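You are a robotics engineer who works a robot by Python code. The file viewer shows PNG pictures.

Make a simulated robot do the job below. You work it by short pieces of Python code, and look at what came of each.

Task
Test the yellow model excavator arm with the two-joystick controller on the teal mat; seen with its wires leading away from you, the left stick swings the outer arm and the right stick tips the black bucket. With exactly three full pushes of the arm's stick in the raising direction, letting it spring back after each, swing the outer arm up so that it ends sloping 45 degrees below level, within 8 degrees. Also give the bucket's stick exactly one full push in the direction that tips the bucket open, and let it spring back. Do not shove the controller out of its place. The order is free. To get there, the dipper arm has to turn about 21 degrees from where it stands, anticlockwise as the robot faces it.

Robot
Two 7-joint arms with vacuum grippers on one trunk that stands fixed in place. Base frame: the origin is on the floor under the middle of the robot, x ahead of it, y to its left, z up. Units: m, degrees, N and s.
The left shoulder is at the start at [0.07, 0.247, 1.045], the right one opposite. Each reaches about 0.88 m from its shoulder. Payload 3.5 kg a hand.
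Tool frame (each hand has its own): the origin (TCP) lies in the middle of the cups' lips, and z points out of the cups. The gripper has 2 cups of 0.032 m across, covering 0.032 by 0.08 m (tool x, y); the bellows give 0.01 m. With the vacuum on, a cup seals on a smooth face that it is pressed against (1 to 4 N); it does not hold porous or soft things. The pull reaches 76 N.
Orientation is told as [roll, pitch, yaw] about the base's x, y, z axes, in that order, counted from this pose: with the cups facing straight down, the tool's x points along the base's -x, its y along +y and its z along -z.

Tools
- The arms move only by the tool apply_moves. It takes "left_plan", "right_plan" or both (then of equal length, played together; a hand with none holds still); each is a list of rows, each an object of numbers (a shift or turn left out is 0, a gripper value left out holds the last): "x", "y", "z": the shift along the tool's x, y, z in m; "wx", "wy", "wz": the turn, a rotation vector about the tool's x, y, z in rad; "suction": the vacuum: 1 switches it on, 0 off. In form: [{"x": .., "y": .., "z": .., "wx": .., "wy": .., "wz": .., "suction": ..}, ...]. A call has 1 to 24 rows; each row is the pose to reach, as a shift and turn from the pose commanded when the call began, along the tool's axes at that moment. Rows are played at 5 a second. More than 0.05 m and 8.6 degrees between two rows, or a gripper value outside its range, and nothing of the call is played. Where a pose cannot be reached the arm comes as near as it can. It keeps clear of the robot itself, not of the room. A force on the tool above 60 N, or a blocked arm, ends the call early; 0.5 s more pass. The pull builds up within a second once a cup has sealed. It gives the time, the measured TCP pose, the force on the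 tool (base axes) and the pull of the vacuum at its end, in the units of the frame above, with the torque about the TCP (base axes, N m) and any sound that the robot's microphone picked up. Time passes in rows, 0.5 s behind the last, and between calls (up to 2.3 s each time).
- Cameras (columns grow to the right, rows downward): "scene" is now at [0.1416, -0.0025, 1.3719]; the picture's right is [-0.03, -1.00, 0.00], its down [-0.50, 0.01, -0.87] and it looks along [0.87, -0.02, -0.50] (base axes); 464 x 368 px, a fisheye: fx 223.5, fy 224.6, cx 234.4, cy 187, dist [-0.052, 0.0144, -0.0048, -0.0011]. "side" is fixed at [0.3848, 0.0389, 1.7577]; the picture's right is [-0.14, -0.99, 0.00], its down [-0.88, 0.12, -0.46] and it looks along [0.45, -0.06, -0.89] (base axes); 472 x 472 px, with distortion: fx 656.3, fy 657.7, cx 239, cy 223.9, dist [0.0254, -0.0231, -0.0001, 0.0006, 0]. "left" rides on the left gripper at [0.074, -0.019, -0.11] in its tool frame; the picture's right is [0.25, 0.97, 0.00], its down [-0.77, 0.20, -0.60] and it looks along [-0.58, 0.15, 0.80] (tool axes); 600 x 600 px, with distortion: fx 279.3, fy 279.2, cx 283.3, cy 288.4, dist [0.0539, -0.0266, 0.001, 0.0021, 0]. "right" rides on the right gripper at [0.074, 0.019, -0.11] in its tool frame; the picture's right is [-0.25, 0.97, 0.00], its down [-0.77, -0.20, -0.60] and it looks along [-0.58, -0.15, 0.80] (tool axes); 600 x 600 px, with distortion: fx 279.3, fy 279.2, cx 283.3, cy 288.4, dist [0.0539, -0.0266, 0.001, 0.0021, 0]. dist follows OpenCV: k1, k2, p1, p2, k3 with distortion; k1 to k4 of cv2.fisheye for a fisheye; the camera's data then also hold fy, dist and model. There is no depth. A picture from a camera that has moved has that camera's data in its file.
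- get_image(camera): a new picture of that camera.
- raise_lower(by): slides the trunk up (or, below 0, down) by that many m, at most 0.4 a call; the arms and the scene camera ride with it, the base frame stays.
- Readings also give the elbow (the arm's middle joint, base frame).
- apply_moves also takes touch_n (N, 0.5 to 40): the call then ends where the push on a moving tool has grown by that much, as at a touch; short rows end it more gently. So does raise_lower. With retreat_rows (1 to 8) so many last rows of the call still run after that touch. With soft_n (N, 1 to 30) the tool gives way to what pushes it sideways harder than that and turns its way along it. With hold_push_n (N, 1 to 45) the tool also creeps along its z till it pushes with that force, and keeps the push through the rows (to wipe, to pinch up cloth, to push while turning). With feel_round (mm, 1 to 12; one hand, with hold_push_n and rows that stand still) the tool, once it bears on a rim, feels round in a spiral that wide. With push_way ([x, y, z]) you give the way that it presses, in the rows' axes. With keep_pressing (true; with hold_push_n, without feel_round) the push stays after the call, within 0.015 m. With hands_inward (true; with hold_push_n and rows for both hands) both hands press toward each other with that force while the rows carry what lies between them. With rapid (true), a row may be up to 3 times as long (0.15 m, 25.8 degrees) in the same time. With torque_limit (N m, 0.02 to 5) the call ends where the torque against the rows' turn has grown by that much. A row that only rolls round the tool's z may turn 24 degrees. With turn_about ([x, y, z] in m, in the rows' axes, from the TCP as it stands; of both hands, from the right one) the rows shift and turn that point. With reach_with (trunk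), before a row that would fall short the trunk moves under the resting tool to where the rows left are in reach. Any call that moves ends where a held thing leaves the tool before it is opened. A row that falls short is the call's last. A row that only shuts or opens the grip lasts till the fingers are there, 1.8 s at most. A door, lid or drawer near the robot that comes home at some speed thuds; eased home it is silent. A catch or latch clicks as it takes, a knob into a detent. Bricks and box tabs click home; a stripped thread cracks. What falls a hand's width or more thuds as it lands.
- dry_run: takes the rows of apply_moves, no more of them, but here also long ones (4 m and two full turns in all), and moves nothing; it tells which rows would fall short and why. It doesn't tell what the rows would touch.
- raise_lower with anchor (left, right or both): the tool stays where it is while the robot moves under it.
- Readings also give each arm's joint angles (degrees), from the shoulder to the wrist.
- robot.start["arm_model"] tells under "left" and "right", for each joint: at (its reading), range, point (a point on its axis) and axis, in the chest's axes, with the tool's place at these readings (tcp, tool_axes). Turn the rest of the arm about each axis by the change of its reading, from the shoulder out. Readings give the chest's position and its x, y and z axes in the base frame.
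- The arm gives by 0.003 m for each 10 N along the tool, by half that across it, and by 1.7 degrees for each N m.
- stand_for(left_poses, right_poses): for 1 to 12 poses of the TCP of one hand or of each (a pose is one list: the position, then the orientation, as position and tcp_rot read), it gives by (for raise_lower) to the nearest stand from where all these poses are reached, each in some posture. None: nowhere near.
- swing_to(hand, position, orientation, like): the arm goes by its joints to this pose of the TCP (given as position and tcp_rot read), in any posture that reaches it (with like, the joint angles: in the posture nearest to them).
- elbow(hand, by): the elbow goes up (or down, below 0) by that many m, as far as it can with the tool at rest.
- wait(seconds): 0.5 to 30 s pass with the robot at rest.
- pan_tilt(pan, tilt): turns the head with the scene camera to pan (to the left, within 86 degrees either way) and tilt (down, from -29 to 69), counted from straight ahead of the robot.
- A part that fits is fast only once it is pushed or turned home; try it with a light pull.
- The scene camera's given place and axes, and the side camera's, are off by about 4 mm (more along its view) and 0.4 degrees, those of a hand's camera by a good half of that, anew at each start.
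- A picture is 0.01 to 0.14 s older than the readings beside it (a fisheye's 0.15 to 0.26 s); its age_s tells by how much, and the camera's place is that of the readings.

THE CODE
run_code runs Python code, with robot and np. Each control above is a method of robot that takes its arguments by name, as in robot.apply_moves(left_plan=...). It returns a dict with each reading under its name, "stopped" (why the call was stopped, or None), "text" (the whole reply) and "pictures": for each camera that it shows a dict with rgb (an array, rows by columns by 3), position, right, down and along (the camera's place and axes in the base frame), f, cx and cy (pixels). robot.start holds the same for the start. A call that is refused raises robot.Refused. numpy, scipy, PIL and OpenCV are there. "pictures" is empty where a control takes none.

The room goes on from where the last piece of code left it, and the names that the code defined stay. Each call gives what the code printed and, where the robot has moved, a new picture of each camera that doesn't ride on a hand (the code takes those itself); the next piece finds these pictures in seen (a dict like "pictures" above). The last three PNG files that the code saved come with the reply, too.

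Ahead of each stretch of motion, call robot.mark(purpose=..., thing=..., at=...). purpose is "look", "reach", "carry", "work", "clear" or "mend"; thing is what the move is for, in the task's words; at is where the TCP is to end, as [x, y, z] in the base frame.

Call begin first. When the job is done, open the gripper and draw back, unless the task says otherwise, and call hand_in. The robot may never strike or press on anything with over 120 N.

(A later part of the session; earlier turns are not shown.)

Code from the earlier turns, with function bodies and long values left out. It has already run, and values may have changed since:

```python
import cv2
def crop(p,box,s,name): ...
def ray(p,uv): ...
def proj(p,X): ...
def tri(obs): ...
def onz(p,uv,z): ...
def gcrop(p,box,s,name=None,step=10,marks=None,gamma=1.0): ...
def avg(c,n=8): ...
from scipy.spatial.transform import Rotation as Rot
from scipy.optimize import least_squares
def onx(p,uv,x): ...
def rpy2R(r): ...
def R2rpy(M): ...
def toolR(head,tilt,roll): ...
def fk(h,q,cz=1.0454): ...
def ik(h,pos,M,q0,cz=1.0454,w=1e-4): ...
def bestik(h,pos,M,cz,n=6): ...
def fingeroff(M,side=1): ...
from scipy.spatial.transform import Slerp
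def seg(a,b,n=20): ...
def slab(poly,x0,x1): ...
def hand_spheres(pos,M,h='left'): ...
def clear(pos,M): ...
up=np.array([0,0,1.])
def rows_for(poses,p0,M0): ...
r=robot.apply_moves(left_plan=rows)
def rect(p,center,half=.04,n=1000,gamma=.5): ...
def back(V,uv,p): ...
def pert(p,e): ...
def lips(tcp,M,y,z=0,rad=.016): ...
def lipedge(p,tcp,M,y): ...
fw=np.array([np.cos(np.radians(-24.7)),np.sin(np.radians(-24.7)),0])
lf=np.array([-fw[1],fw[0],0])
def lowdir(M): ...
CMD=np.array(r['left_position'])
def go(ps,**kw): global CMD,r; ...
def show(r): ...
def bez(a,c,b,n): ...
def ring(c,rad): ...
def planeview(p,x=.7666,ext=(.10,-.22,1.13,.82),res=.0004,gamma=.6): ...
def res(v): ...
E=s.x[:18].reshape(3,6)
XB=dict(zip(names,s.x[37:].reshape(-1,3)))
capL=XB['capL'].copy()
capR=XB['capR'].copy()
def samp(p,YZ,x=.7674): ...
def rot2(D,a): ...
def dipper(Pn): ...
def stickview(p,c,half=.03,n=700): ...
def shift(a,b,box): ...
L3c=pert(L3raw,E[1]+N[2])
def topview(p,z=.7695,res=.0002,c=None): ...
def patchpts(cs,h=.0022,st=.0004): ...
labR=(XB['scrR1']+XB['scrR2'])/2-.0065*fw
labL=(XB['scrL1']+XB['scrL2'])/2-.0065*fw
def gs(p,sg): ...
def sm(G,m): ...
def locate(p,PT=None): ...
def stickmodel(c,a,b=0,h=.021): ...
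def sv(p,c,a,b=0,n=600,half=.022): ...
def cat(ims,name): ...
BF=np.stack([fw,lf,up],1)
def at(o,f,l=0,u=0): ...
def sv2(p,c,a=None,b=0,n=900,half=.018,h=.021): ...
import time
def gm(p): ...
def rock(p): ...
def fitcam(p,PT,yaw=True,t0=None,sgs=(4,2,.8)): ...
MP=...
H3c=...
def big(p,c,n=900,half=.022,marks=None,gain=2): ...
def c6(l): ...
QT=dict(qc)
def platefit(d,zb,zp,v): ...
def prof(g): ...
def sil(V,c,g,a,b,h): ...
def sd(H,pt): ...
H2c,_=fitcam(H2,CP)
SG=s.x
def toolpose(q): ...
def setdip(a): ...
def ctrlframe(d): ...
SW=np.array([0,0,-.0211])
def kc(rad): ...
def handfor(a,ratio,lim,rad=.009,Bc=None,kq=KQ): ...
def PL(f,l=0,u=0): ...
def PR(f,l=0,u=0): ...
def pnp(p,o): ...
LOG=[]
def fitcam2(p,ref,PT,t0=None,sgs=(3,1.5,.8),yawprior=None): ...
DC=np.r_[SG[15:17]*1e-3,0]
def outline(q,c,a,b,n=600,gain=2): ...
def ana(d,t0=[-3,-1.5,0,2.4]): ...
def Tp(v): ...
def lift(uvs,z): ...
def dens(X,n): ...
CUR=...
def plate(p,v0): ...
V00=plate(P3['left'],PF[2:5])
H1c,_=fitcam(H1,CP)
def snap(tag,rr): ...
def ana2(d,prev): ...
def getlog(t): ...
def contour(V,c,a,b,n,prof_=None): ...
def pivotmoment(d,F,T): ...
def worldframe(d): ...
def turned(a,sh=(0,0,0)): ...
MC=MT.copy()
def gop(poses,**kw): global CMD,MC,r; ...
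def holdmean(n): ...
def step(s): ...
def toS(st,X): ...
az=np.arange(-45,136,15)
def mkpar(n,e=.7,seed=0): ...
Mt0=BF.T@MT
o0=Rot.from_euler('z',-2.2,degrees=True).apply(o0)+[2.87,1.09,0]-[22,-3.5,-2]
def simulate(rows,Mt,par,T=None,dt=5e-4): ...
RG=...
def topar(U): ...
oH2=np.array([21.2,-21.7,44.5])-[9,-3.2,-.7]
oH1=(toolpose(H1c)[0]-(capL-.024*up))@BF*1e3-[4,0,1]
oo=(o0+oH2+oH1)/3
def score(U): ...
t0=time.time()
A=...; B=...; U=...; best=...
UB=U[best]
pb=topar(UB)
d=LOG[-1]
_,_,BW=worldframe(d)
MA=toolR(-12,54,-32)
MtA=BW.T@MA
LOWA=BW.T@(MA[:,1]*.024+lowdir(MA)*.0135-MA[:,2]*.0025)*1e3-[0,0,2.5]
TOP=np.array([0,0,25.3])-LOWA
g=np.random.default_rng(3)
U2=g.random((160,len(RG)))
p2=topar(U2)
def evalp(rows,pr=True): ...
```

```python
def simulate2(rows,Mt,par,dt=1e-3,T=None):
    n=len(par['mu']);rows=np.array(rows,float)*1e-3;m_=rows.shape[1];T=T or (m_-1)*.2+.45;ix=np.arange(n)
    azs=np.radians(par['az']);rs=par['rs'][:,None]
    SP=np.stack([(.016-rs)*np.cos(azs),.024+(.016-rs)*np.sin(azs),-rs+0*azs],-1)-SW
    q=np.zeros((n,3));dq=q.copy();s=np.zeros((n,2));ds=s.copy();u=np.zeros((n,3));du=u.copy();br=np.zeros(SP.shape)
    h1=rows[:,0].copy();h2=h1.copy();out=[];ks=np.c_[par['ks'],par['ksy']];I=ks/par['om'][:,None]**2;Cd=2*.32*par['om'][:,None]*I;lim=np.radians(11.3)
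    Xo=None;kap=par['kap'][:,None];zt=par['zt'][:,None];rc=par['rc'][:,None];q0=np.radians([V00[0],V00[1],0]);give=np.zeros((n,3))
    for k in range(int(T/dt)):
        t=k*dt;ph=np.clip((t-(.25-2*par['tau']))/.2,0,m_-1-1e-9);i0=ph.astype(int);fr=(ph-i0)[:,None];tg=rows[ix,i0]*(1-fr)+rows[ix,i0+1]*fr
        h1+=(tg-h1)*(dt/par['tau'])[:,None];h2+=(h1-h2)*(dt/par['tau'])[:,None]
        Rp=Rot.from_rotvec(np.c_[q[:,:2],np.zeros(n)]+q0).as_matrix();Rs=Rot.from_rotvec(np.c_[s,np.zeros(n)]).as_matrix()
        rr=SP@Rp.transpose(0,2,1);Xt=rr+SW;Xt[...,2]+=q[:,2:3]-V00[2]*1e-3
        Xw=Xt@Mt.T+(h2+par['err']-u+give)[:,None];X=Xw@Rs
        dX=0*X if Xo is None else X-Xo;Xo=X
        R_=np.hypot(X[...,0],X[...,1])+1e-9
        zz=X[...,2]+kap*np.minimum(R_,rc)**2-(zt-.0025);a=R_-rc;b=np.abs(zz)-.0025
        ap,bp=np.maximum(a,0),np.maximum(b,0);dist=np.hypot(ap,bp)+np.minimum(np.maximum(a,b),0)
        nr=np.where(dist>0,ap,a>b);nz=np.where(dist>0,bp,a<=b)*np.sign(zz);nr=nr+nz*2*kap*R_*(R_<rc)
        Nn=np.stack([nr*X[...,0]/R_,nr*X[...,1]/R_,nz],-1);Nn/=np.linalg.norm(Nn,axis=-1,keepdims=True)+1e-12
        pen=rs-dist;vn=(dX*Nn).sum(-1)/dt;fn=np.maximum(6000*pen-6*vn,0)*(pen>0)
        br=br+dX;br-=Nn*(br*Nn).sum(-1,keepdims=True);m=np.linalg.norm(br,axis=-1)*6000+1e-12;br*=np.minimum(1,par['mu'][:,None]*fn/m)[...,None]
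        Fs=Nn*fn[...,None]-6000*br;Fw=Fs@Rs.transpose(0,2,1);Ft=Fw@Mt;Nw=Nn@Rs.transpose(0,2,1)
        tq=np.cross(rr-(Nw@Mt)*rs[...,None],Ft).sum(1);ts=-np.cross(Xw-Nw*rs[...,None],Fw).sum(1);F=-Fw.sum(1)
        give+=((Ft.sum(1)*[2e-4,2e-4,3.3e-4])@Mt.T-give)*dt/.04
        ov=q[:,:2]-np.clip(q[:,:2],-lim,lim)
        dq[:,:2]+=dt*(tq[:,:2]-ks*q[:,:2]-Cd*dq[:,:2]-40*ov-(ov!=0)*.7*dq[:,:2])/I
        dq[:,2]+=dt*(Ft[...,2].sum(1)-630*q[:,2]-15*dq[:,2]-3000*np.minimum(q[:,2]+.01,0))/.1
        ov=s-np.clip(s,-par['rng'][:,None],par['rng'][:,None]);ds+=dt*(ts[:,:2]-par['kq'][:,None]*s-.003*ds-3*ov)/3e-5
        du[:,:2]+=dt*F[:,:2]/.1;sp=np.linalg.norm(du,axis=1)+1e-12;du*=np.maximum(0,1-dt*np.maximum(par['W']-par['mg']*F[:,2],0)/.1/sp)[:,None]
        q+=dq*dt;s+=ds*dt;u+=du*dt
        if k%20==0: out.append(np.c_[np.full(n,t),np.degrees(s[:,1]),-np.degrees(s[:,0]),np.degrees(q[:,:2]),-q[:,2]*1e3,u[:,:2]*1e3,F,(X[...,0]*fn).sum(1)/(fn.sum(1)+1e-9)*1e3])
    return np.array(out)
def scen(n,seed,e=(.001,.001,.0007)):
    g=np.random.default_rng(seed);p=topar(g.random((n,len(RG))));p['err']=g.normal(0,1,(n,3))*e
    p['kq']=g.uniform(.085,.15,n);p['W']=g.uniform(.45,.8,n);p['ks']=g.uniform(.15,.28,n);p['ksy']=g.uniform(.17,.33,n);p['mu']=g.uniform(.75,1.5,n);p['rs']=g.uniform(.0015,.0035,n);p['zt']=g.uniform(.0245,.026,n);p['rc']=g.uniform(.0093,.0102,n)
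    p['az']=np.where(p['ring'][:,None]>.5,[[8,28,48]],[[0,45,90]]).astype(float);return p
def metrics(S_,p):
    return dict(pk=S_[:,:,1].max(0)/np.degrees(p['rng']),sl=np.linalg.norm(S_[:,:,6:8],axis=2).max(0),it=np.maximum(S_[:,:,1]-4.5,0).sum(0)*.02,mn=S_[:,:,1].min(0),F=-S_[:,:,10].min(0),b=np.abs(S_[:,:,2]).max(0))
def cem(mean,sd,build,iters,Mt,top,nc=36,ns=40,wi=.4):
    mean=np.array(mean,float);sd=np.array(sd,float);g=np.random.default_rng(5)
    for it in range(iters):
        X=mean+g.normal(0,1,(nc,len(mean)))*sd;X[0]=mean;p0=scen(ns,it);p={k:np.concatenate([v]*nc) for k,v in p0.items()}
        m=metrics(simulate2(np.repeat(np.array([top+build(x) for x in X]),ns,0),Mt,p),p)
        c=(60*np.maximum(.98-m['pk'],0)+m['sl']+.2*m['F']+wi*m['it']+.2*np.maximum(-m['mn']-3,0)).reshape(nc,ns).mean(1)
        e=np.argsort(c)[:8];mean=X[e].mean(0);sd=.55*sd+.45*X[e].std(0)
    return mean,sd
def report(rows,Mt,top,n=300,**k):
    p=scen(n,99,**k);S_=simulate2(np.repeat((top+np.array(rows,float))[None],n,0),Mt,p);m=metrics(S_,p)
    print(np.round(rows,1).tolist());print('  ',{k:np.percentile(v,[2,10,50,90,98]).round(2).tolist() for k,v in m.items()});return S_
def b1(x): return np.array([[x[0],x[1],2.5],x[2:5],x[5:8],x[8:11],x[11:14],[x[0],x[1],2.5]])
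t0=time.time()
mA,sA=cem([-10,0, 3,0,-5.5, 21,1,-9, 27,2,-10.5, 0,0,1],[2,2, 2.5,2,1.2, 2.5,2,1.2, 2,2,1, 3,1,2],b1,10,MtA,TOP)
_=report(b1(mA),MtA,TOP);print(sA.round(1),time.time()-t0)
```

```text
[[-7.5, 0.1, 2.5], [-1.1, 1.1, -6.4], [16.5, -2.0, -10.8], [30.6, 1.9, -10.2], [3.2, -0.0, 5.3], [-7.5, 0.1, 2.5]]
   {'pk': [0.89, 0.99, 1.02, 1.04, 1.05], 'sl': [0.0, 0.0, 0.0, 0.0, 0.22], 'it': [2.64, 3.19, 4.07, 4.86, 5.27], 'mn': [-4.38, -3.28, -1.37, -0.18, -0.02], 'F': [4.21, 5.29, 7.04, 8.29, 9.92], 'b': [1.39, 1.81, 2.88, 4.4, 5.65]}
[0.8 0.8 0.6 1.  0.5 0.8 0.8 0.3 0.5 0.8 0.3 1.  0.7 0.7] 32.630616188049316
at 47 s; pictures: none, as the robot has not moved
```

```python
def b2(x,h=1): return np.array([[x[0],x[1],3],x[2:5],x[5:8]]+[x[8:11]]*(h+1)+[[4,0,4],[x[0],x[1],3]])
mB,sB=cem([-7.5,0,-1,1,-6.4,15,-1.5,-10.5,26,1.5,-10.5],[1,1,1.5,1.2,.8,1.5,1.2,.7,1.2,1.2,.7],b2,9,MtA,TOP,wi=.25)
SB=report(b2(mB),MtA,TOP);print(np.median(SB[::5],1).round(1))
_=report(b2(mB,3),MtA,TOP);_=report(b2(mB,0),MtA,TOP)
d=LOG[-1]
rel=BW@((toolpose(d['c'])[0]-(capR-.024*up+DC))@BF);Fw=BF@d['F'];give=MC@((MC.T@Fw)*[1.5e-4,1.5e-4,3e-4])
PVR=CMD+give-rel;PVL=PVR+BW@((capL-capR)@BF);print(PVR,PVL,worldframe(d)[:2])
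def PA(x): return PVL+BW@(TOP+np.array(x,float))*1e-3
for x in b2(mB)[:4]: print(PA(x),clear(PA(x),MA),ik('left',PA(x),MA,np.array([108,-8,35,45,26,-4,10.]),.9457)[0].round(0))
```

```text
[[-7.4, 0.8, 3.0], [-1.4, 1.6, -6.0], [14.9, -4.8, -11.6], [29.8, 2.4, -9.6], [29.8, 2.4, -9.6], [4.0, 0.0, 4.0], [-7.4, 0.8, 3.0]]
   {'pk': [0.9, 0.99, 1.02, 1.04, 1.06], 'sl': [0.0, 0.0, 0.0, 0.0, 0.35], 'it': [2.27, 2.72, 4.06, 7.8, 8.65], 'mn': [-5.52, -3.69, -1.67, -0.23, -0.03], 'F': [4.68, 5.65, 7.23, 8.46, 10.5], 'b': [4.38, 5.02, 7.44, 9.73, 11.07]}
[[  0.    0.    0.    0.    0.    0.    0.    0.    0.    0.    0.    0. ]
 [  0.1   0.    0.    0.    0.    0.    0.    0.    0.    0.    0.    0. ]
 [  0.2   0.    0.    0.    0.    0.    0.    0.    0.    0.    0.    0. ]
 [  0.3   0.    0.    0.    0.    0.    0.    0.    0.    0.    0.    0. ]
 [  0.4  -1.3  -0.4  -1.4  -0.2   3.    0.    0.    0.7  -0.3  -3.1  -5.9]
 [  0.5  -0.8  -2.6  -8.1  -0.9   5.    0.    0.    1.   -0.2  -4.4  -5.7]
 [  0.6   5.7  -6.9 -11.5  -0.7   7.5   0.    0.    1.6  -0.4  -6.6  -5.9]
 [  0.7  19.5  -5.7 -11.5   0.5   8.1   0.    0.    1.3  -0.3  -6.9  -5.8]
 [  0.8  22.9   0.  -11.3   2.2   3.9   0.    0.    0.8  -0.   -1.9   0.9]
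 [  0.9   8.7   0.1 -11.    3.2   0.9   0.    0.    0.    0.    0.    0. ]
 [  1.    0.    0.   -7.7   2.9   0.    0.    0.    0.    0.    0.    0. ]
 [  1.1   0.    0.   -2.8   1.7  -0.    0.    0.    0.    0.    0.    0. ]
 [  1.2  -0.   -0.    1.4   0.7  -0.    0.    0.    0.    0.    0.    0. ]
 [  1.3   0.    0.    3.1  -0.5   0.    0.    0.    0.    0.    0.    0. ]
 [  1.4  -0.   -0.    2.8  -0.9   0.    0.    0.    0.    0.    0.    0. ]
 [  1.5   0.    0.    2.4  -0.8  -0.    0.    0.    0.    0.    0.    0. ]
 [  1.6  -0.   -0.    1.   -0.4  -0.    0.    0.    0.    0.    0.    0. ]]
[[-7.4, 0.8, 3.0], [-1.4, 1.6, -6.0], [14.9, -4.8, -11.6], [29.8, 2.4, -9.6], [29.8, 2.4, -9.6], [29.8, 2.4, -9.6], [29.8, 2.4, -9.6], [4.0, 0.0, 4.0], [-7.4, 0.8, 3.0]]
   {'pk': [0.9, 0.99, 1.02, 1.04, 1.06], 'sl': [0.0, 0.0, 0.0, 0.01, 4.52], 'it': [2.27, 2.72, 4.06, 10.63, 16.5], 'mn': [-16.25, -4.28, -1.67, -0.25, -0.03], 'F': [4.68, 5.65, 7.23, 8.46, 10.5], 'b': [4.38, 5.02, 7.44, 9.73, 11.07]}
[[-7.4, 0.8, 3.0], [-1.4, 1.6, -6.0], [14.9, -4.8, -11.6], [29.8, 2.4, -9.6], [4.0, 0.0, 4.0], [-7.4, 0.8, 3.0]]
   {'pk': [0.88, 0.98, 1.02, 1.04, 1.05], 'sl': [0.0, 0.0, 0.0, 0.0, 0.04], 'it': [2.27, 2.74, 3.6, 4.49, 4.96], 'mn': [-4.51, -3.44, -1.57, -0.17, -0.01], 'F': [4.68, 5.65, 7.22, 8.44, 10.5], 'b': [4.38, 5.02, 7.44, 9.73, 11.07]}
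[ 0.8116 -0.0056  0.7704] [0.833  0.0464 0.771 ] (array([0.8331, 0.0464, 0.7754]), array([ 0.8117, -0.0056,  0.7748]))
[0.8393 0.0265 0.8216] {'boom': 0.027, 'boomface': 0.044, 'dipper': 0.07, 'bucket': 0.062, 'vice': 0.036, 'table': 0.034} [111.  -6.  36.  50.  23.  -3.   8.]
[0.8452 0.0249 0.8126] {'boom': 0.026, 'boomface': 0.046, 'dipper': 0.07, 'bucket': 0.059, 'vice': 0.034, 'table': 0.025} [109.  -7.  35.  47.  23.  -4.   8.]
[0.8577 0.0128 0.807 ] {'boom': 0.024, 'boomface': 0.048, 'dipper': 0.058, 'bucket': 0.045, 'vice': 0.04, 'table': 0.02} [105. -10.  34.  38.  23.  -8.   7.]
[0.8743 0.0136 0.809 ] {'boom': 0.012, 'boomface': 0.038, 'dipper': 0.05, 'bucket': 0.039, 'vice': 0.033, 'table': 0.022} [ 99. -14.  29.  24.  21. -17.   8.]
at 47 s; pictures: none, as the robot has not moved
```

```python
HOLDK=(47,52)
def metrics(S_,p):
    a=S_[:,:,1]/np.degrees(p['rng'])
    return dict(pk=a[HOLDK[0]:HOLDK[1]].min(0) if HOLDK else a.max(0),sl=np.linalg.norm(S_[:,:,6:8],axis=2).max(0),it=np.maximum(S_[:,:,1]-4.5,0).sum(0)*.02,mn=S_[:,:,1].min(0),F=-S_[:,:,10].min(0),b=np.abs(S_[:,:,2]).max(0))
def b2(x,h=1): return np.array([[x[0],x[1],3],x[2:5],x[5:8]]+[x[8:11]]*(h+1)+[[4,x[1],4],[x[0],x[1],3]])
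t0=time.time()
mB,sB=cem([-8.5,0,-2,.5,-6,15,0,-10,27,1,-11.3],[1.5,1.5,1.5,1.5,.8,1.5,1.2,.7,1.2,1.2,.7],b2,10,MtA,TOP,wi=0.0,ns=60)
SB=report(b2(mB),MtA,TOP);print(np.median(SB[15:65:5],1).round(1),time.time()-t0)
```

```text
[[-10.1, 1.7, 3.0], [-2.5, -0.5, -5.0], [16.4, 2.2, -8.9], [27.0, -0.6, -12.7], [27.0, -0.6, -12.7], [4.0, 1.7, 4.0], [-10.1, 1.7, 3.0]]
   {'pk': [0.89, 0.98, 1.01, 1.04, 1.07], 'sl': [0.0, 0.0, 0.0, 0.0, 1.79], 'it': [8.66, 9.42, 10.31, 11.22, 11.72], 'mn': [-1.61, -0.72, -0.2, -0.01, -0.0], 'F': [4.65, 5.98, 8.55, 11.67, 13.84], 'b': [2.88, 3.45, 6.23, 8.01, 8.73]}
[[  0.3   0.    0.    0.    0.    0.    0.    0.    0.    0.    0.    0. ]
 [  0.4   0.4  -1.1  -0.9  -0.    2.4   0.    0.    0.7  -0.2  -2.3  -7.3]
 [  0.5   4.1   0.6  -6.5  -0.2   4.3   0.    0.    1.1   0.1  -3.3  -7. ]
 [  0.6  12.    2.  -11.4   0.8   6.    0.    0.    1.5  -0.1  -5.   -6.9]
 [  0.7  21.1   0.1 -11.5   2.5   7.9   0.    0.    1.4  -0.5  -7.2  -7.1]
 [  0.8  26.1  -3.  -11.5   4.2   9.7   0.    0.    2.5  -0.5  -7.3  -6.9]
 [  0.9  26.6  -5.1 -11.6   7.   10.2   0.    0.    3.1  -0.4  -8.1  -6.5]
 [  1.   26.   -6.  -11.5  10.6   9.5   0.    0.    1.8  -0.3  -7.   -6.7]
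 [  1.1  20.5  -3.1 -11.4  10.3   4.6   0.    0.    0.8  -0.1  -1.7  -6. ]
 [  1.2  -0.1   0.   -9.6   7.    0.    0.    0.    0.    0.    0.    0. ]] 50.98510479927063
at 47 s; pictures: none, as the robot has not moved
```

```python
PUSH=[[-10,1.2,3],[-2.5,.8,-5],[16.5,1.4,-9],[27.2,.6,-12.3]]
HOLDK=(47,52);_=report(PUSH+[PUSH[-1],[4,1.2,4],PUSH[0]],MtA,TOP)
HOLDK=None;_=report(PUSH+[[4,1.2,4],PUSH[0]],MtA,TOP)
KN=np.array([.0115,.031,-.0025]);KS_={}
for t in ['T9','T7','B40w','B32','B28','B22','B18w']:
    tcp,M=toolpose(getlog(t)['c']);KS_[t]=(tcp+M@KN-(capR-.024*up+DC))@BF*1e3;print(t,KS_[t].round(1))
Kcmd=(CMD+MC@KN-PVR)@BW*1e3;print('cmd now',Kcmd)
PVR2=PVR+[0,0,.0012];PVL=PVL+[0,0,.0012]
sl=Slerp([0,1],Rot.from_matrix([MC,MA]))
way=[((Kcmd+KS_['B32'])/2-[0,0,.6],.25),(KS_['B32'],.55),((KS_['B28']+KS_['B22'])/2,.8),(KS_['B22']-[4,0,0],1),(KS_['B22']-[12,0,-.3],1),(KS_['B22']-[20,-1,-2],1),([-23,10,27],1),([-21,28,32],1),([-16,46,33],1)]
ps=[(PVR2+BW@np.array(k,float)*1e-3-sl(s).as_matrix()@KN,sl(s).as_matrix()) for k,s in way]+[(PA([-11,-1,4.5]),MA),(PA([-10,1.2,4]),MA)]
txt=robot.dry_run(left_plan=rows_for(ps,CMD,MC))['text'];print(txt,[min(clear(*p).values()) for p in ps],(ps[-1][0]+MA@KN-PVR2)@BW*1e3)
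if 'every row' in txt:
    robot.mark(purpose='reach',thing="let the bucket's stick spring back, then the arm's stick",at=[float(v) for v in ps[-1][0]])
    show(gop(ps));print(r['left_joint angles'])
    P11={c:avg(c) for c in ['side','left','right']}
    gcrop(P11['left'],(170,20,480,360),3,'a.png',gamma=.5,step=20)
```

```text
[[-10.0, 1.2, 3.0], [-2.5, 0.8, -5.0], [16.5, 1.4, -9.0], [27.2, 0.6, -12.3], [27.2, 0.6, -12.3], [4.0, 1.2, 4.0], [-10.0, 1.2, 3.0]]
   {'pk': [0.77, 0.97, 1.01, 1.03, 1.07], 'sl': [0.0, 0.0, 0.0, 0.0, 2.59], 'it': [8.65, 9.34, 10.24, 11.09, 11.7], 'mn': [-1.56, -0.71, -0.2, -0.01, -0.0], 'F': [3.94, 5.37, 7.8, 10.71, 13.05], 'b': [1.7, 2.13, 4.15, 5.94, 6.29]}
[[-10.0, 1.2, 3.0], [-2.5, 0.8, -5.0], [16.5, 1.4, -9.0], [27.2, 0.6, -12.3], [4.0, 1.2, 4.0], [-10.0, 1.2, 3.0]]
   {'pk': [0.85, 0.94, 1.02, 1.05, 1.08], 'sl': [0.0, 0.0, 0.0, 0.0, 2.04], 'it': [4.17, 4.95, 5.78, 6.53, 7.03], 'mn': [-1.56, -0.71, -0.19, -0.01, -0.0], 'F': [3.75, 4.99, 7.31, 9.31, 11.26], 'b': [1.33, 1.64, 2.25, 3.99, 5.42]}
T9 [20.3  1.3  7.1]
T7 [17.6  2.   9.4]
B40w [16.   0.4 11.3]
B32 [12.1 -0.2 13.5]
B28 [ 9.  -1.9 13.8]
B22 [ 3.  -3.4 16.4]
B18w [-0.7 -2.9 20.1]
cmd now [21.638   1.4195  5.4487]
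every row is in reach [0.012, 0.017, 0.018, 0.02, 0.021, 0.022, 0.031, 0.036, 0.037, 0.029, 0.027] [-10.2087  57.3576  32.4781]
t 49.1 pos [0.8372, 0.0282, 0.8261] err mm [0.1 0.3 2.3] [-35.8, -43.4, 34.6] F [0.2, 0.1, -0.6] [-0.01, 0.03, 0.0] stop None []
[114.1, -9.3, 24.4, 52.6, 16.2, -5.8, 18.6]
at 49 s; pictures: scene, side, a.png
```

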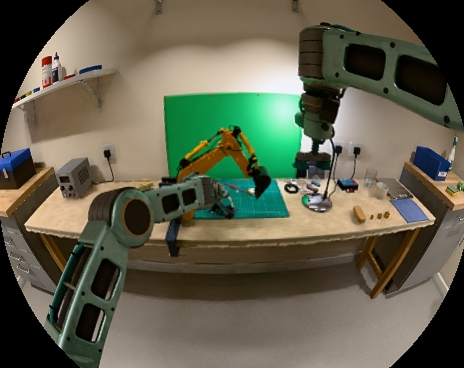

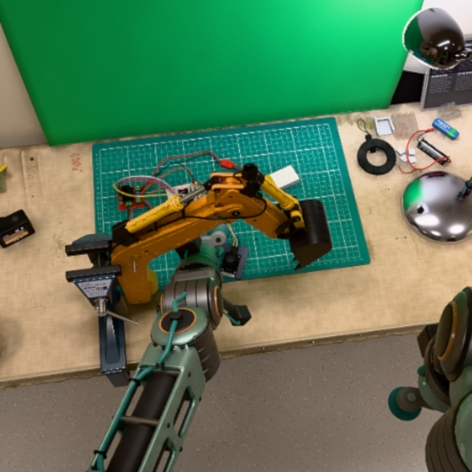

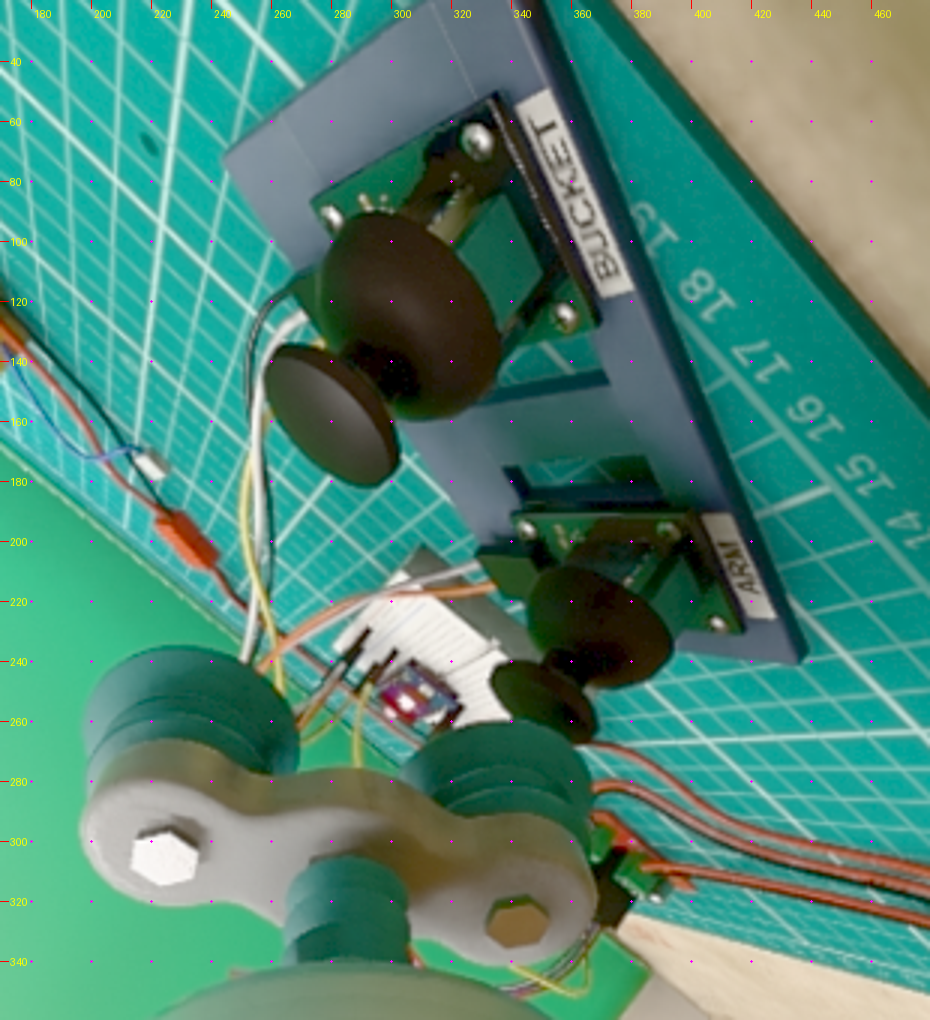

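```python
q,t,f=pnp(P11['left'],{'scrR3':(279.7,92),'scrR2':(328.3,66.5),'scrR1':(358,125),'scrL2':(392,196),'scrL1':(408.5,227.5),'scrL3':(345,195.7),'farR':(243.5,74),'nearL':(434,240.5)})
print(t,f.round(1),(toolpose(q)[0]-(capL-.024*up+DC))@BF*1e3-TOP)
CP3=patchpts([XB[k] for k in ['nearL','farR','scrL1','scrL3','scrR1','scrR2','scrR3']]+[labR,labL],.003)
L11c,t11=fitcam2(P11['left'],L3c,CP3,t,sgs=(1.5,.8));cur=(toolpose(L11c)[0]-(capL-.024*up+DC))@BF*1e3-TOP;print(t11,cur)
L11m,tm=fitcam2(P11['left'],L3c,MP[2:]);print('controller from start',tm-t11,tm)
print(dipper(P11))
cat([outline(L11c,capL,0,0),outline(L11c,capR,0,0)],'a.png')
```

```text
[-12.2387   3.6425  -0.6565  -2.2631] [ 1.   0.8  0.5 -0.2 -0.5 -0.5 -1.2  0.3 -0.4 -0.2 -0.   0.2 -0.5 -0.3  1.1  0.1] [-9.7328  1.2526  4.8283]
[-11.8922   3.8017  -0.7289  -2.3092] [-9.4016  1.393   4.756 ]
controller from start [10.6158 -4.2471  0.1335  2.5529] [-1.2764 -0.4455 -0.5953  0.2437]
{'right': 9.9, 'side': 10.2}
at 49 s; pictures: a.png
```

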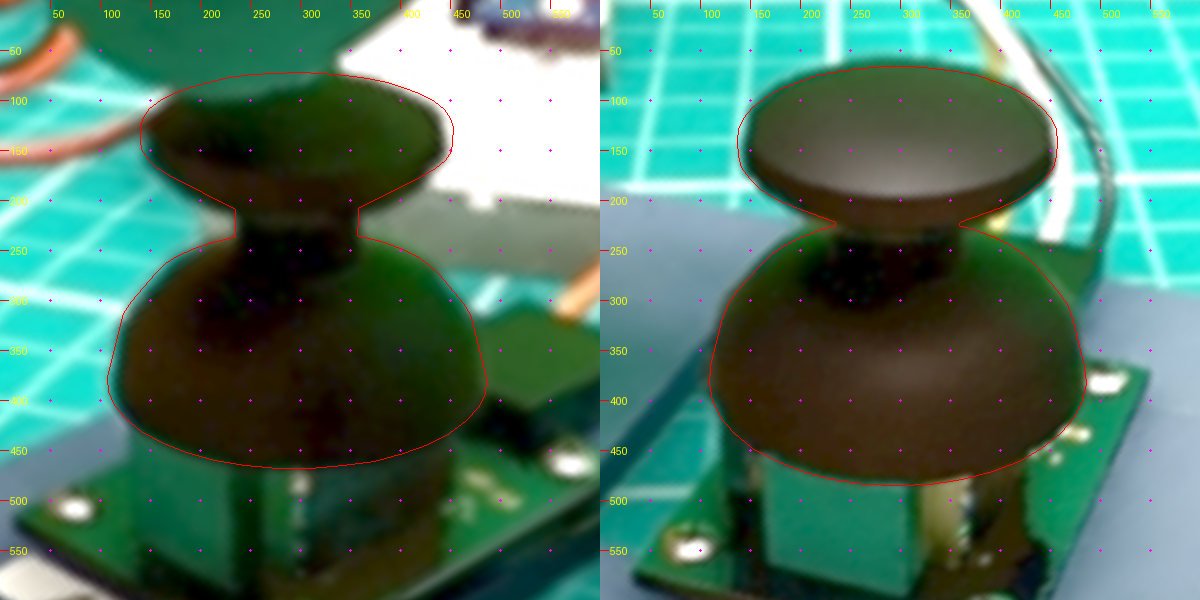

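```python
def camat(tcp,M):
    q=dict(QT);q['position']=tcp+M@QT['position']
    for k in('right','down','along'): q[k]=M@QT[k]
    return q
def templates(q,c,low=False):
    o=np.round(proj(q,c-.012*up)[0]).astype(int)-50;T=[]
    for a in range(0,33):
        m=np.zeros((400,400),np.uint8)
        for h in sil(q,c+DC,SG[:10]-np.array([0,.3,0,.2,0,0,0,0,.4,0]),a,0,.024): cv2.fillConvexPoly(m,((h-o+.375)*4*16).astype(np.int32),255,shift=4)
        m=cv2.resize(m,(100,100),interpolation=cv2.INTER_AREA).astype(np.float32)/255
        m=cv2.GaussianBlur(m,(0,0),.8);gx,gy=cv2.Sobel(m,cv2.CV_32F,1,0),cv2.Sobel(m,cv2.CV_32F,0,1)
        Rs=Rot.from_rotvec(np.radians(a)*lf).as_matrix();p0,p1=proj(q,[c-.024*up+Rs@(up*(.014 if low else .023)),c-.024*up])-o
        yy,xx=np.mgrid[:100,:100];w=((xx-p0[0])*(p1-p0)[0]+(yy-p0[1])*(p1-p0)[1]>0)
        t=np.stack([gx*w,gy*w],-1);T.append((t/np.linalg.norm(t,axis=-1).sum()).astype(np.float32))
    return o,T
def quick(p,tp):
    o,T=tp;a=p['rgb'][o[1]-12:o[1]+112,o[0]-12:o[0]+112].astype(np.float32)
    g=cv2.GaussianBlur(a[...,1]+a[...,2]-a[...,0]*.8,(0,0),.7);g=-np.log(np.clip(g,14,70))
    G=np.stack([cv2.Sobel(g,cv2.CV_32F,1,0),cv2.Sobel(g,cv2.CV_32F,0,1)],-1)
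    s=np.array([cv2.matchTemplate(G,t,cv2.TM_CCORR).max() for t in T]);return int(s.argmax()),round(float(s.max()),2)
for nm,q,c,lo in [('P11 0',L11c,capL,0),('H2 6.5',H2c,capL,1),('H3 13',H3c,capL,1)]+[(t,getlog(t)['c'],capR,1) for t in('B13','B28','B32','B40w','T7','T8','T9')]:
    tp=templates(q,c,lo);t0=time.time();print(nm,quick(q,tp),round(time.time()-t0,3))
```

```text
P11 0 (0, 2.08) 0.052
H2 6.5 (5, 1.59) 0.042
H3 13 (17, 1.55) 0.042
B13 (4, 1.6) 0.042
B28 (2, 1.38) 0.042
B32 (12, 1.33) 0.042
B40w (13, 1.33) 0.042
T7 (11, 1.09) 0.042
T8 (21, 1.11) 0.041
T9 (21, 1.17) 0.042
at 49 s; pictures: none, as the robot has not moved
```

```python
PVL=PVL+BW@(np.array([-10,1.2,4])-[-9.9,1.35,4.8])*1e-3
qe=camat(capL-.024*up+DC+BF@(TOP+np.array(PUSH[-1])+[-1,0,1.5])*1e-3,BF@MtA);tpA=templates(qe,capL)
HOV=[-10,1.2,3.5]
def goA(ws): return gop([(PA(x),MA) for x in ws])
txt=robot.dry_run(left_plan=rows_for([(PA(x),MA) for x in PUSH[1:]+[[31,1,-13.3]]],CMD,MC))['text'];print(txt)
if 'every row' in txt:
    robot.mark(purpose='work',thing="the arm's stick: first full push in the raising direction, and let it spring back",at=[float(v) for v in PA(HOV)])
    r1=goA(PUSH[1:]);H4=robot.get_image(camera='left')['pictures']['left']
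    try: aq=quick(H4,tpA)
    except Exception: aq=(0,0)
    r2=goA(([[31,1,-13.3]] if aq[0]<21 else [])+[[4,1.2,4],HOV])
    print(aq,r1['clock'],np.array(r1['left_force'])@BW,r1['left_torque'],r1['left_joint angles']);show(r2)
    P12={c:avg(c) for c in ['side','left','right']};print(dipper(P12))
    H4c,t=fitcam2(H4,L11c,CP3,t11);print(t,(toolpose(H4c)[0]-(capL-.024*up+DC))@BF*1e3-TOP)
    L12c,t12=fitcam2(P12['left'],L11c,CP3,t11);print(t12,(toolpose(L12c)[0]-(capL-.024*up+DC))@BF*1e3-TOP)
    _,tm=fitcam2(P12['left'],L11m,MP[2:]);print('controller from start',tm-t12)
    cat([outline(H4c,capL,24,0),big(H4c,capL,n=600,half=.02)[0],gcrop(H4,(290,150,490,350),3,gamma=.5,step=20)],'a.png')
    cat([planeview(pert(P11['right'],E[2])),planeview(pert(P12['right'],E[2]))],'b.png')
```

```text
every row is in reach
(17, 1.6) 50.2 [0.4077 0.0618 1.4   ] [0.05, 0.05, 0.02] [102.4, -14.4, 20.9, 29.2, 16.3, -16.7, 16.4]
t 51.7 pos [0.8365, 0.0283, 0.8245] err mm [-0.4  0.5  2. ] [-35.9, -43.4, 34.6] F [-0.3, -0.4, -0.3] [-0.01, 0.01, 0.02] stop None []
{'right': 27.3, 'side': 28.2}
[-9.8449  3.8968 -2.0899 -2.1795] [ 27.0283   0.019  -11.4697]
[-11.9818   3.5654  -0.8582  -2.3782] [-10.2732  -0.2695   2.9251]
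controller from start [10.7773 -4.1781  0.0439  2.4643]
at 52 s; pictures: scene, side, a.png, b.png
```

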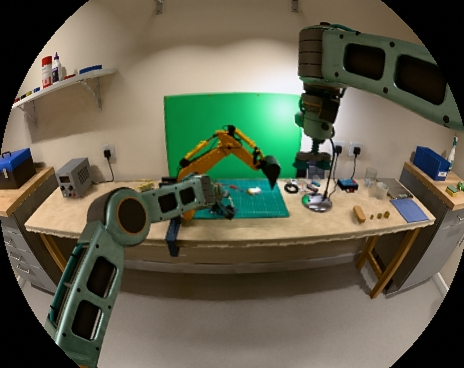

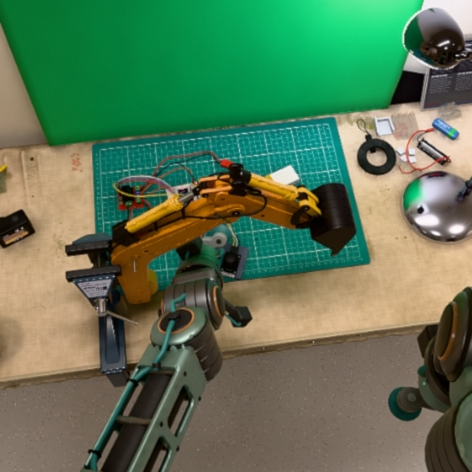

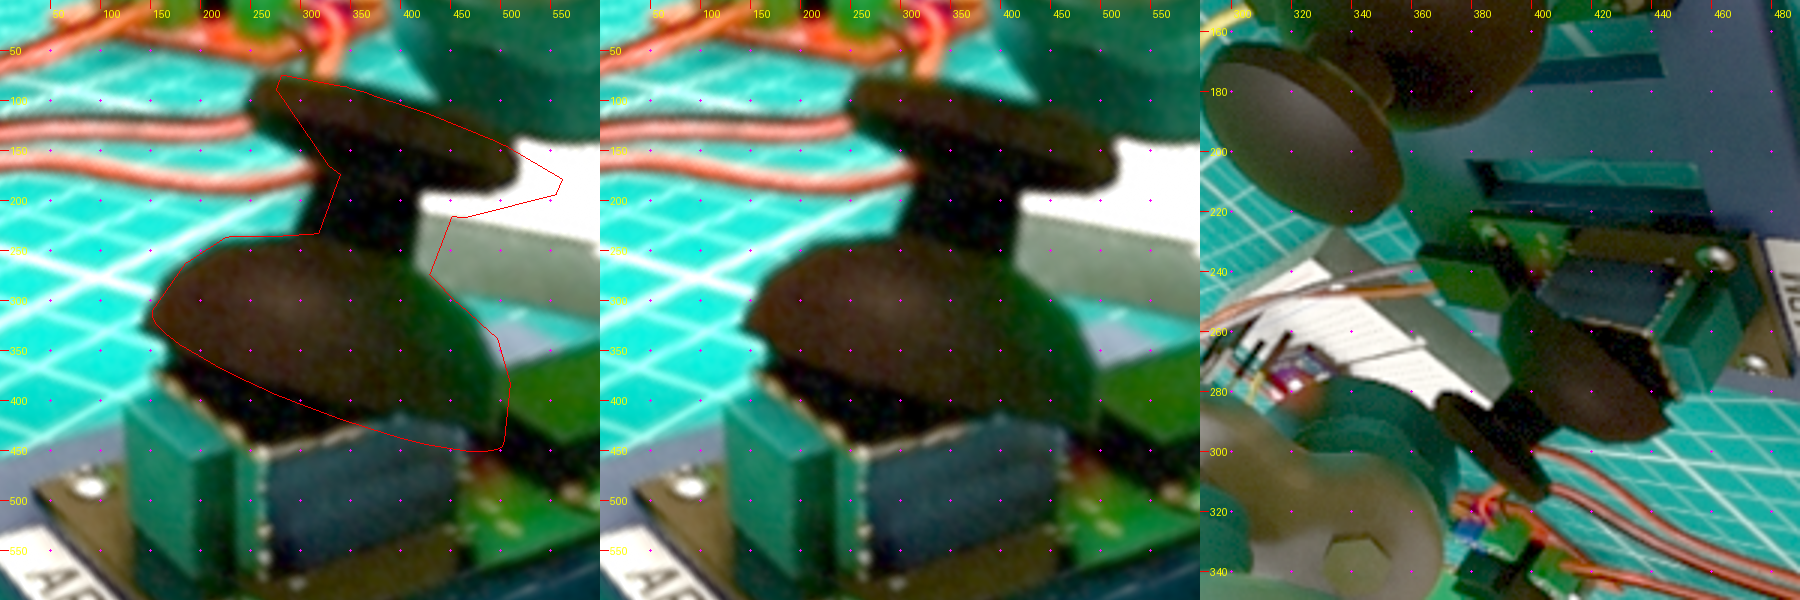

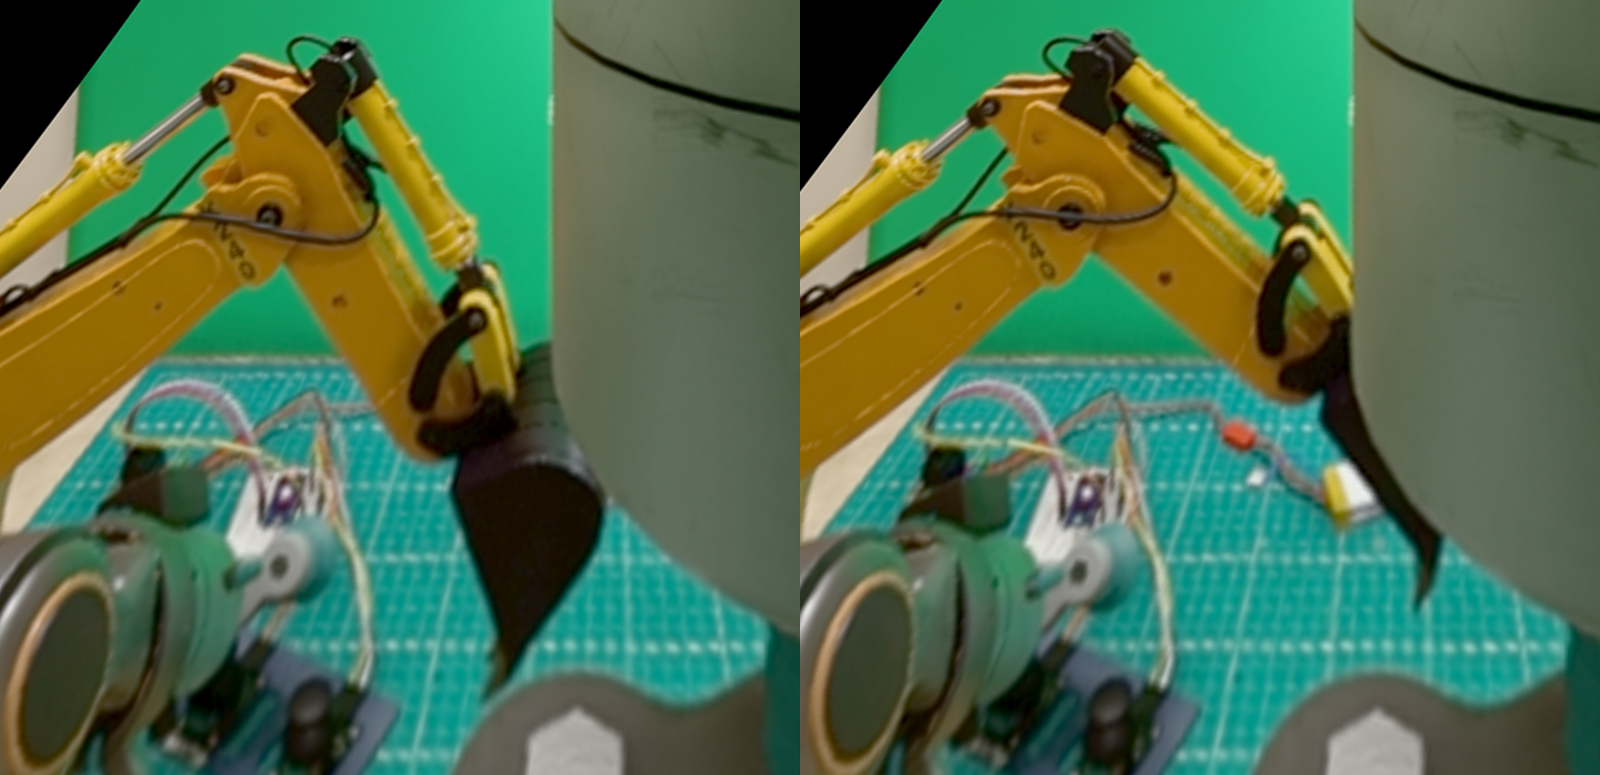

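```python
_,V4=big(H4c,capL,n=600,half=.02)
p4=[(250,97),(262,78),(320,78),(400,93),(505,145),(517,170),(500,190),(440,193),(421,200),(416,255),(450,290),(490,355),(497,420),(440,419),(400,413),(300,390),(200,357),(150,337),(146,315),(175,270),(220,245),(290,236),(303,200),(313,172),(280,145)]
def f(v): return sd(sil(V4,capL+DC+BF@[v[2],0,v[3]]*1e-3,SG[:10]-np.array([0,.3,0,.2,0,0,0,0,.3,0]),v[0],v[1],.024),p4)/3
s=least_squares(f,[22,5,0,0],jac=lambda v:np.stack([(f(v+.05*e)-f(v-.05*e))/.1 for e in np.eye(4)],1));a4=s.x;print(a4,np.sqrt(np.mean(s.fun**2)))
for v0 in([-11,2,2],[-11,-3,3],[-11,6,4]): v4=plate(H4c,V00+v0);print(v4-V00)
v4=plate(H4c,V00+[-11,2,2.5])
tcp,M=toolpose(H4c);st=('H4',v4,tcp,M,capL-.024*up+DC,Rot.from_rotvec(np.radians(a4[0])*lf-np.radians(a4[1])*fw).as_matrix())
for rs in(1.5,3): print(rs,toS(st,np.c_[(16-rs)*np.cos(np.radians(az)),(16-rs)*np.sin(np.radians(az)),0*az-rs]).round(1).T)
Rm,tt=Tp(v4)
cat([outline(H4c,capL,a4[0],a4[1]),gcrop(H4,(190,200,450,350),4,gamma=.5,step=20,marks=np.vstack([proj(QT,c[::4]@Rm.T+tt) for c in CUR]))],'a.png')
```

```text
[22.332   6.4429 -0.1392  0.0721] 1.6100646066128943
[-13.4199 -15.9885   1.5004]
[-13.4319 -15.993    1.4923]
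[-13.4306 -15.9847   1.4946]
1.5 [[ 20.2  19.   17.4  15.6  13.7  11.7   9.9   8.3   7.1   6.3   6.    6.3   7. ]
 [-10.3  -9.1  -7.1  -4.5  -1.5   1.7   4.9   7.9  10.5  12.5  13.7  14.2  13.7]
 [ 37.3  33.9  31.1  29.   27.8  27.6  28.4  30.   32.5  35.7  39.2  43.   46.7]]
3 [[18.2 17.2 15.8 14.1 12.4 10.6  9.   7.5  6.5  5.8  5.5  5.7  6.4]
 [-9.9 -8.7 -7.  -4.7 -2.   0.9  3.8  6.5  8.8 10.6 11.7 12.1 11.7]
 [38.  34.9 32.4 30.5 29.5 29.3 29.9 31.4 33.7 36.5 39.7 43.  46.3]]
at 52 s; pictures: a.png
```

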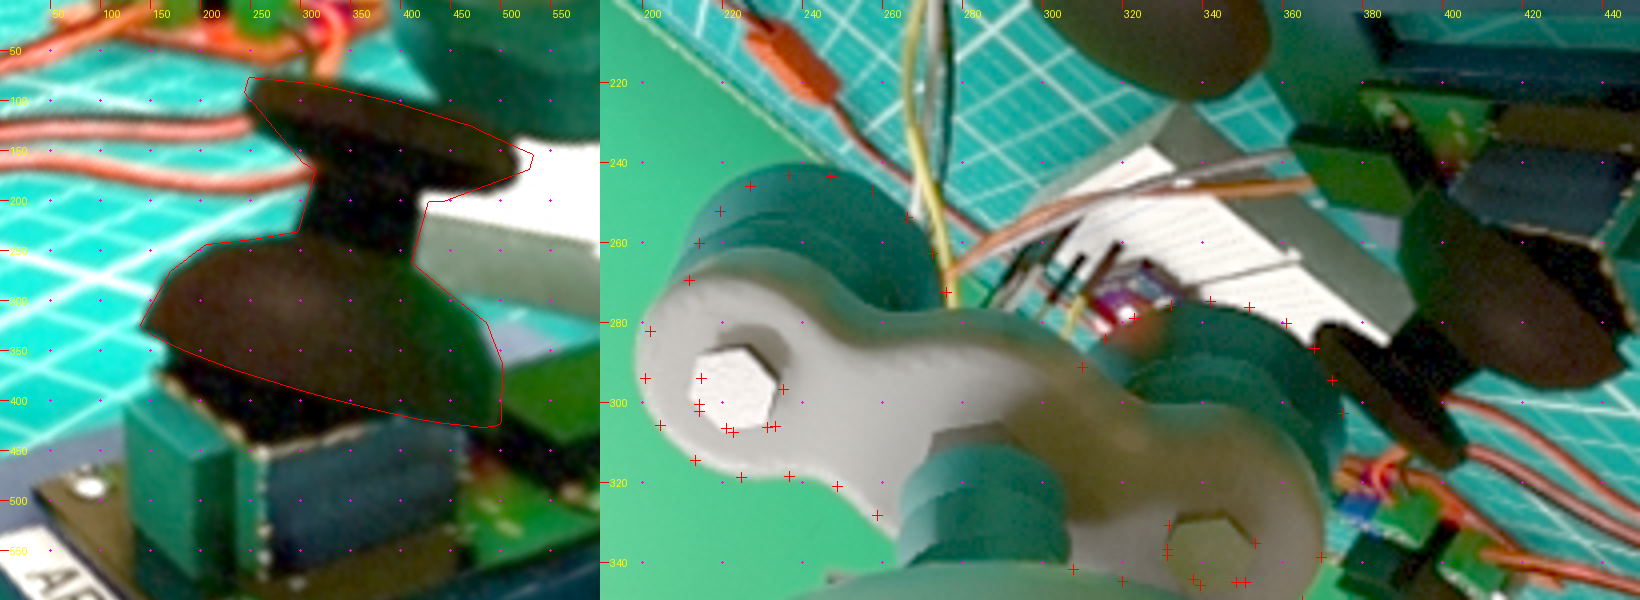

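```python
RG=dict(rs=(.0012,.0045),mu=(.15,1.3),ks=(.1,.35),kr=(.3,1.3),om=(5.5,10),kq=(.035,.14),rng=(.36,.44),kap=(0,25),zt=(.0235,.0265),rc=(.0085,.0105),tau=(.03,.11),W=(.3,.9),mg=(.48,.7),e0=(-.002,.002),e1=(-.0015,.0015),e2=(-.0012,.0012),ring=(0,1),dz=(2.5,5.5),gain=(.6,1.4),tp=(.3,.45))
AZS=np.array([[-60,0,60,120,180],[-45,0,45,90,135],[-30,30,90,150,210],[0,30,60,90,-30],[5,20,35,50,65],[-22.5,22.5,67.5,112.5,157.5]],float)
def topar(U):
    p={k:RG[k][0]+U[:,i]*(RG[k][1]-RG[k][0]) for i,k in enumerate(RG)}
    p['err']=np.c_[p['e0'],p['e1'],p['e2']];p['az']=AZS[np.minimum((p['ring']*6).astype(int),5)];p['ksy']=p['ks']*p['kr'];return p
R3=(oo+o0)/2+np.array([[-3,-1.5,-1],[12,-2.7,-1.7]]+[[22,-3.5,-2]]*5+[[6,-2.2,-1.5],[-4,-1.5,-1.3]])
R2=(oo+oH2)/2+np.array([[-3,0,0],[3,-2,-.7]]+[[9,-3.2,-.7]]*4+[[2,-2,-.7],[-3,-1.5,-1]])
R4=TOP+np.array([[-9.5,1.35,4.8]]+PUSH[1:]+[PUSH[-1]]*4+[[29,.8,-12.8],[31,1,-13.3]])+[0,-.6,.3]
def runall(U):
    p=topar(U);n=len(U);rep=lambda R_:np.repeat(R_[None],n,0)
    return p,simulate2(rep(R2),Mt0,p,T=1.5),simulate2(rep(R3),Mt0,p,T=1.8),simulate2(rep(R4),MtA,p,T=1.9)
def score(U):
    p,B,A,D=runall(U);ix=np.arange(len(U));k=((.4+p['tp'])/.02).round().astype(int)
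    x,y,z=A[k,ix],B[k,ix],D[k+10,ix];inc=lambda S_:np.maximum(S_[:,:,1]-p['dz'],0).sum(0)*.02*p['gain']
    sc=(((x[:,1:8]-[12.8,-1,-11.3,3.3,1.44,2.9,1.1])/[1,1.5,.8,1.5,.3,.8,1.2])**2).sum(1)+(((y[:,1:8]-[6.5,-2,-5.9,1.6,.7,0,0])/[1,1.5,1,1.5,.3,.4,.4])**2).sum(1)
    sc+=(((z[:,1:8]-[22.3,6.4,-11.5,-12,2,0,0])/[1.2,2,1,3,.8,.4,.4])**2).sum(1)+((inc(B)-1.25)/.4)**2+((inc(A)-8.85)/1)**2+(np.minimum(inc(D)-17.7,0)/2)**2+(np.maximum(inc(D)-17.7,0)/4)**2+((A[-1,:,6]-x[:,6])/.4)**2
    return np.nan_to_num(sc,nan=1e9),dict(x=x,y=y,z=z,pk3=A[:,:,1].max(0),pk4=D[:,:,1].max(0),inc=np.c_[inc(B),inc(A),inc(D)])
g=np.random.default_rng(2);U=g.random((1800,len(RG)));t0=time.time();ir=list(RG).index('ring')
def evolve(U,its):
    for it in range(its):
        sc,inf=score(U);cls=np.minimum((U[:,ir]*6).astype(int),5)
        best=np.unique(np.r_[np.argsort(sc)[:50],np.concatenate([np.where(cls==c)[0][np.argsort(sc[cls==c])[:12]] for c in range(6)])]);best=best[np.argsort(sc[best])]
        print(it,[round(sc[cls==c].min(),1) for c in range(6)],round(time.time()-t0))
        UB=U[best];IB={k:v[best] for k,v in inf.items()};SC=sc[best]
        Nw=UB[g.integers(0,len(UB),900)];dd=(UB[g.integers(0,len(UB),900)]-UB[g.integers(0,len(UB),900)])*g.uniform(.1,.6,(900,1))+g.normal(0,.02,Nw.shape);dd[:,ir]=0
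        U=np.vstack([UB,np.clip(Nw+dd,0,1)])
    return U,UB,IB,SC
U,UB,IB,SC=evolve(U,5)
```

```text
0 [np.float64(102.9), np.float64(36.4), np.float64(170.4), np.float64(117.7), np.float64(97.3), np.float64(115.6)] 17
1 [np.float64(68.0), np.float64(31.3), np.float64(155.3), np.float64(80.5), np.float64(64.3), np.float64(115.6)] 27
2 [np.float64(50.5), np.float64(28.5), np.float64(89.6), np.float64(64.4), np.float64(64.3), np.float64(103.6)] 38
3 [np.float64(37.5), np.float64(26.6), np.float64(89.6), np.float64(59.3), np.float64(58.3), np.float64(93.6)] 48
4 [np.float64(36.4), np.float64(23.6), np.float64(71.2), np.float64(47.5), np.float64(57.1), np.float64(84.5)] 58
at 52 s; pictures: none, as the robot has not moved
```

```python
t0=time.time();U,UB,IB,SC=evolve(U,7)
pb=topar(UB[:40])
for k in RG: print(k,np.percentile(pb[k],[10,50,90]).round(4))
for k in IB: print(k,np.median(IB[k][:40],0).round(1))
print(IB['pk3'][:60].round(1),SC[:60].round(0))
```

```text
0 [np.float64(34.1), np.float64(16.2), np.float64(59.2), np.float64(47.5), np.float64(53.9), np.float64(79.5)] 11
1 [np.float64(22.2), np.float64(16.2), np.float64(54.9), np.float64(42.4), np.float64(52.5), np.float64(68.1)] 22
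2 [np.float64(20.4), np.float64(16.2), np.float64(49.3), np.float64(38.0), np.float64(47.8), np.float64(66.9)] 33
3 [np.float64(16.7), np.float64(15.5), np.float64(48.1), np.float64(33.8), np.float64(46.8), np.float64(66.4)] 44
4 [np.float64(15.6), np.float64(14.7), np.float64(41.4), np.float64(31.3), np.float64(46.8), np.float64(66.4)] 55
5 [np.float64(14.6), np.float64(14.4), np.float64(41.4), np.float64(28.9), np.float64(46.8), np.float64(66.4)] 65
6 [np.float64(10.4), np.float64(14.4), np.float64(39.0), np.float64(28.9), np.float64(45.0), np.float64(63.6)] 75
rs [0.0013 0.0024 0.0036]
mu [0.2492 0.3438 0.396 ]
ks [0.1541 0.1696 0.2074]
kr [0.8526 1.0985 1.3   ]
om [ 7.283  8.481 10.   ]
kq [0.0817 0.0888 0.0972]
rng [0.4058 0.4196 0.44  ]
kap [0.     1.4083 4.4851]
zt [0.0243 0.0251 0.0264]
rc [0.0092 0.0101 0.0105]
tau [0.03   0.076  0.0964]
W [0.6335 0.7044 0.7966]
mg [0.487  0.5751 0.6889]
e0 [-0.002  -0.0017 -0.0003]
e1 [-0.0015 -0.0007  0.0008]
e2 [-0.0009 -0.0002  0.0006]
ring [0.1257 0.2319 0.2319]
dz [3.4784 4.2584 4.5989]
gain [0.8163 0.9347 1.0017]
tp [0.3899 0.4162 0.4322]
x [  0.8  13.9   0.2 -11.3   3.8   1.3   3.5  -0.    0.9   0.   -0.3 -11.5]
y [  0.8   5.6  -0.3  -5.9   1.7   0.5   0.    0.    0.4  -0.   -0.1 -11.7]
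z [  1.   22.2   6.6 -11.3  -6.9   2.    0.    0.   -0.2  -0.2  -2.4   7.4]
pk3 14.1
pk4 24.1
inc [ 1.   9.1 20.3]
[14.  14.7 14.2 14.  13.5 14.5 13.6 16.1 13.7 13.7 14.2 14.5 14.1 13.7 13.3 14.4 14.4 14.3 14.5 13.8 14.9 14.1 13.8 14.2 13.5 14.  15.4 14.4 14.1 14.1 13.6
 14.5 15.5 16.4 14.3 13.8 14.2 13.6 13.9 14.6 15.1 13.8 15.  14.  13.7 13.6 14.3 14.  13.8 14.8 12.7 12.3 11.8 13.6 20.8 12.2 12.9 20.8 14.  14.6] [10. 13. 14. 14. 14. 14. 14. 15. 15. 15. 15. 15. 15. 15. 15. 15. 15. 15. 15. 15. 15. 15. 15. 15. 16. 16. 16. 16. 16. 16. 16. 16. 16. 16. 16. 16. 16. 16. 16.
 16. 16. 16. 16. 17. 17. 17. 17. 17. 17. 17. 29. 30. 31. 31. 34. 34. 34. 35. 35. 35.]
at 52 s; pictures: none, as the robot has not moved
```

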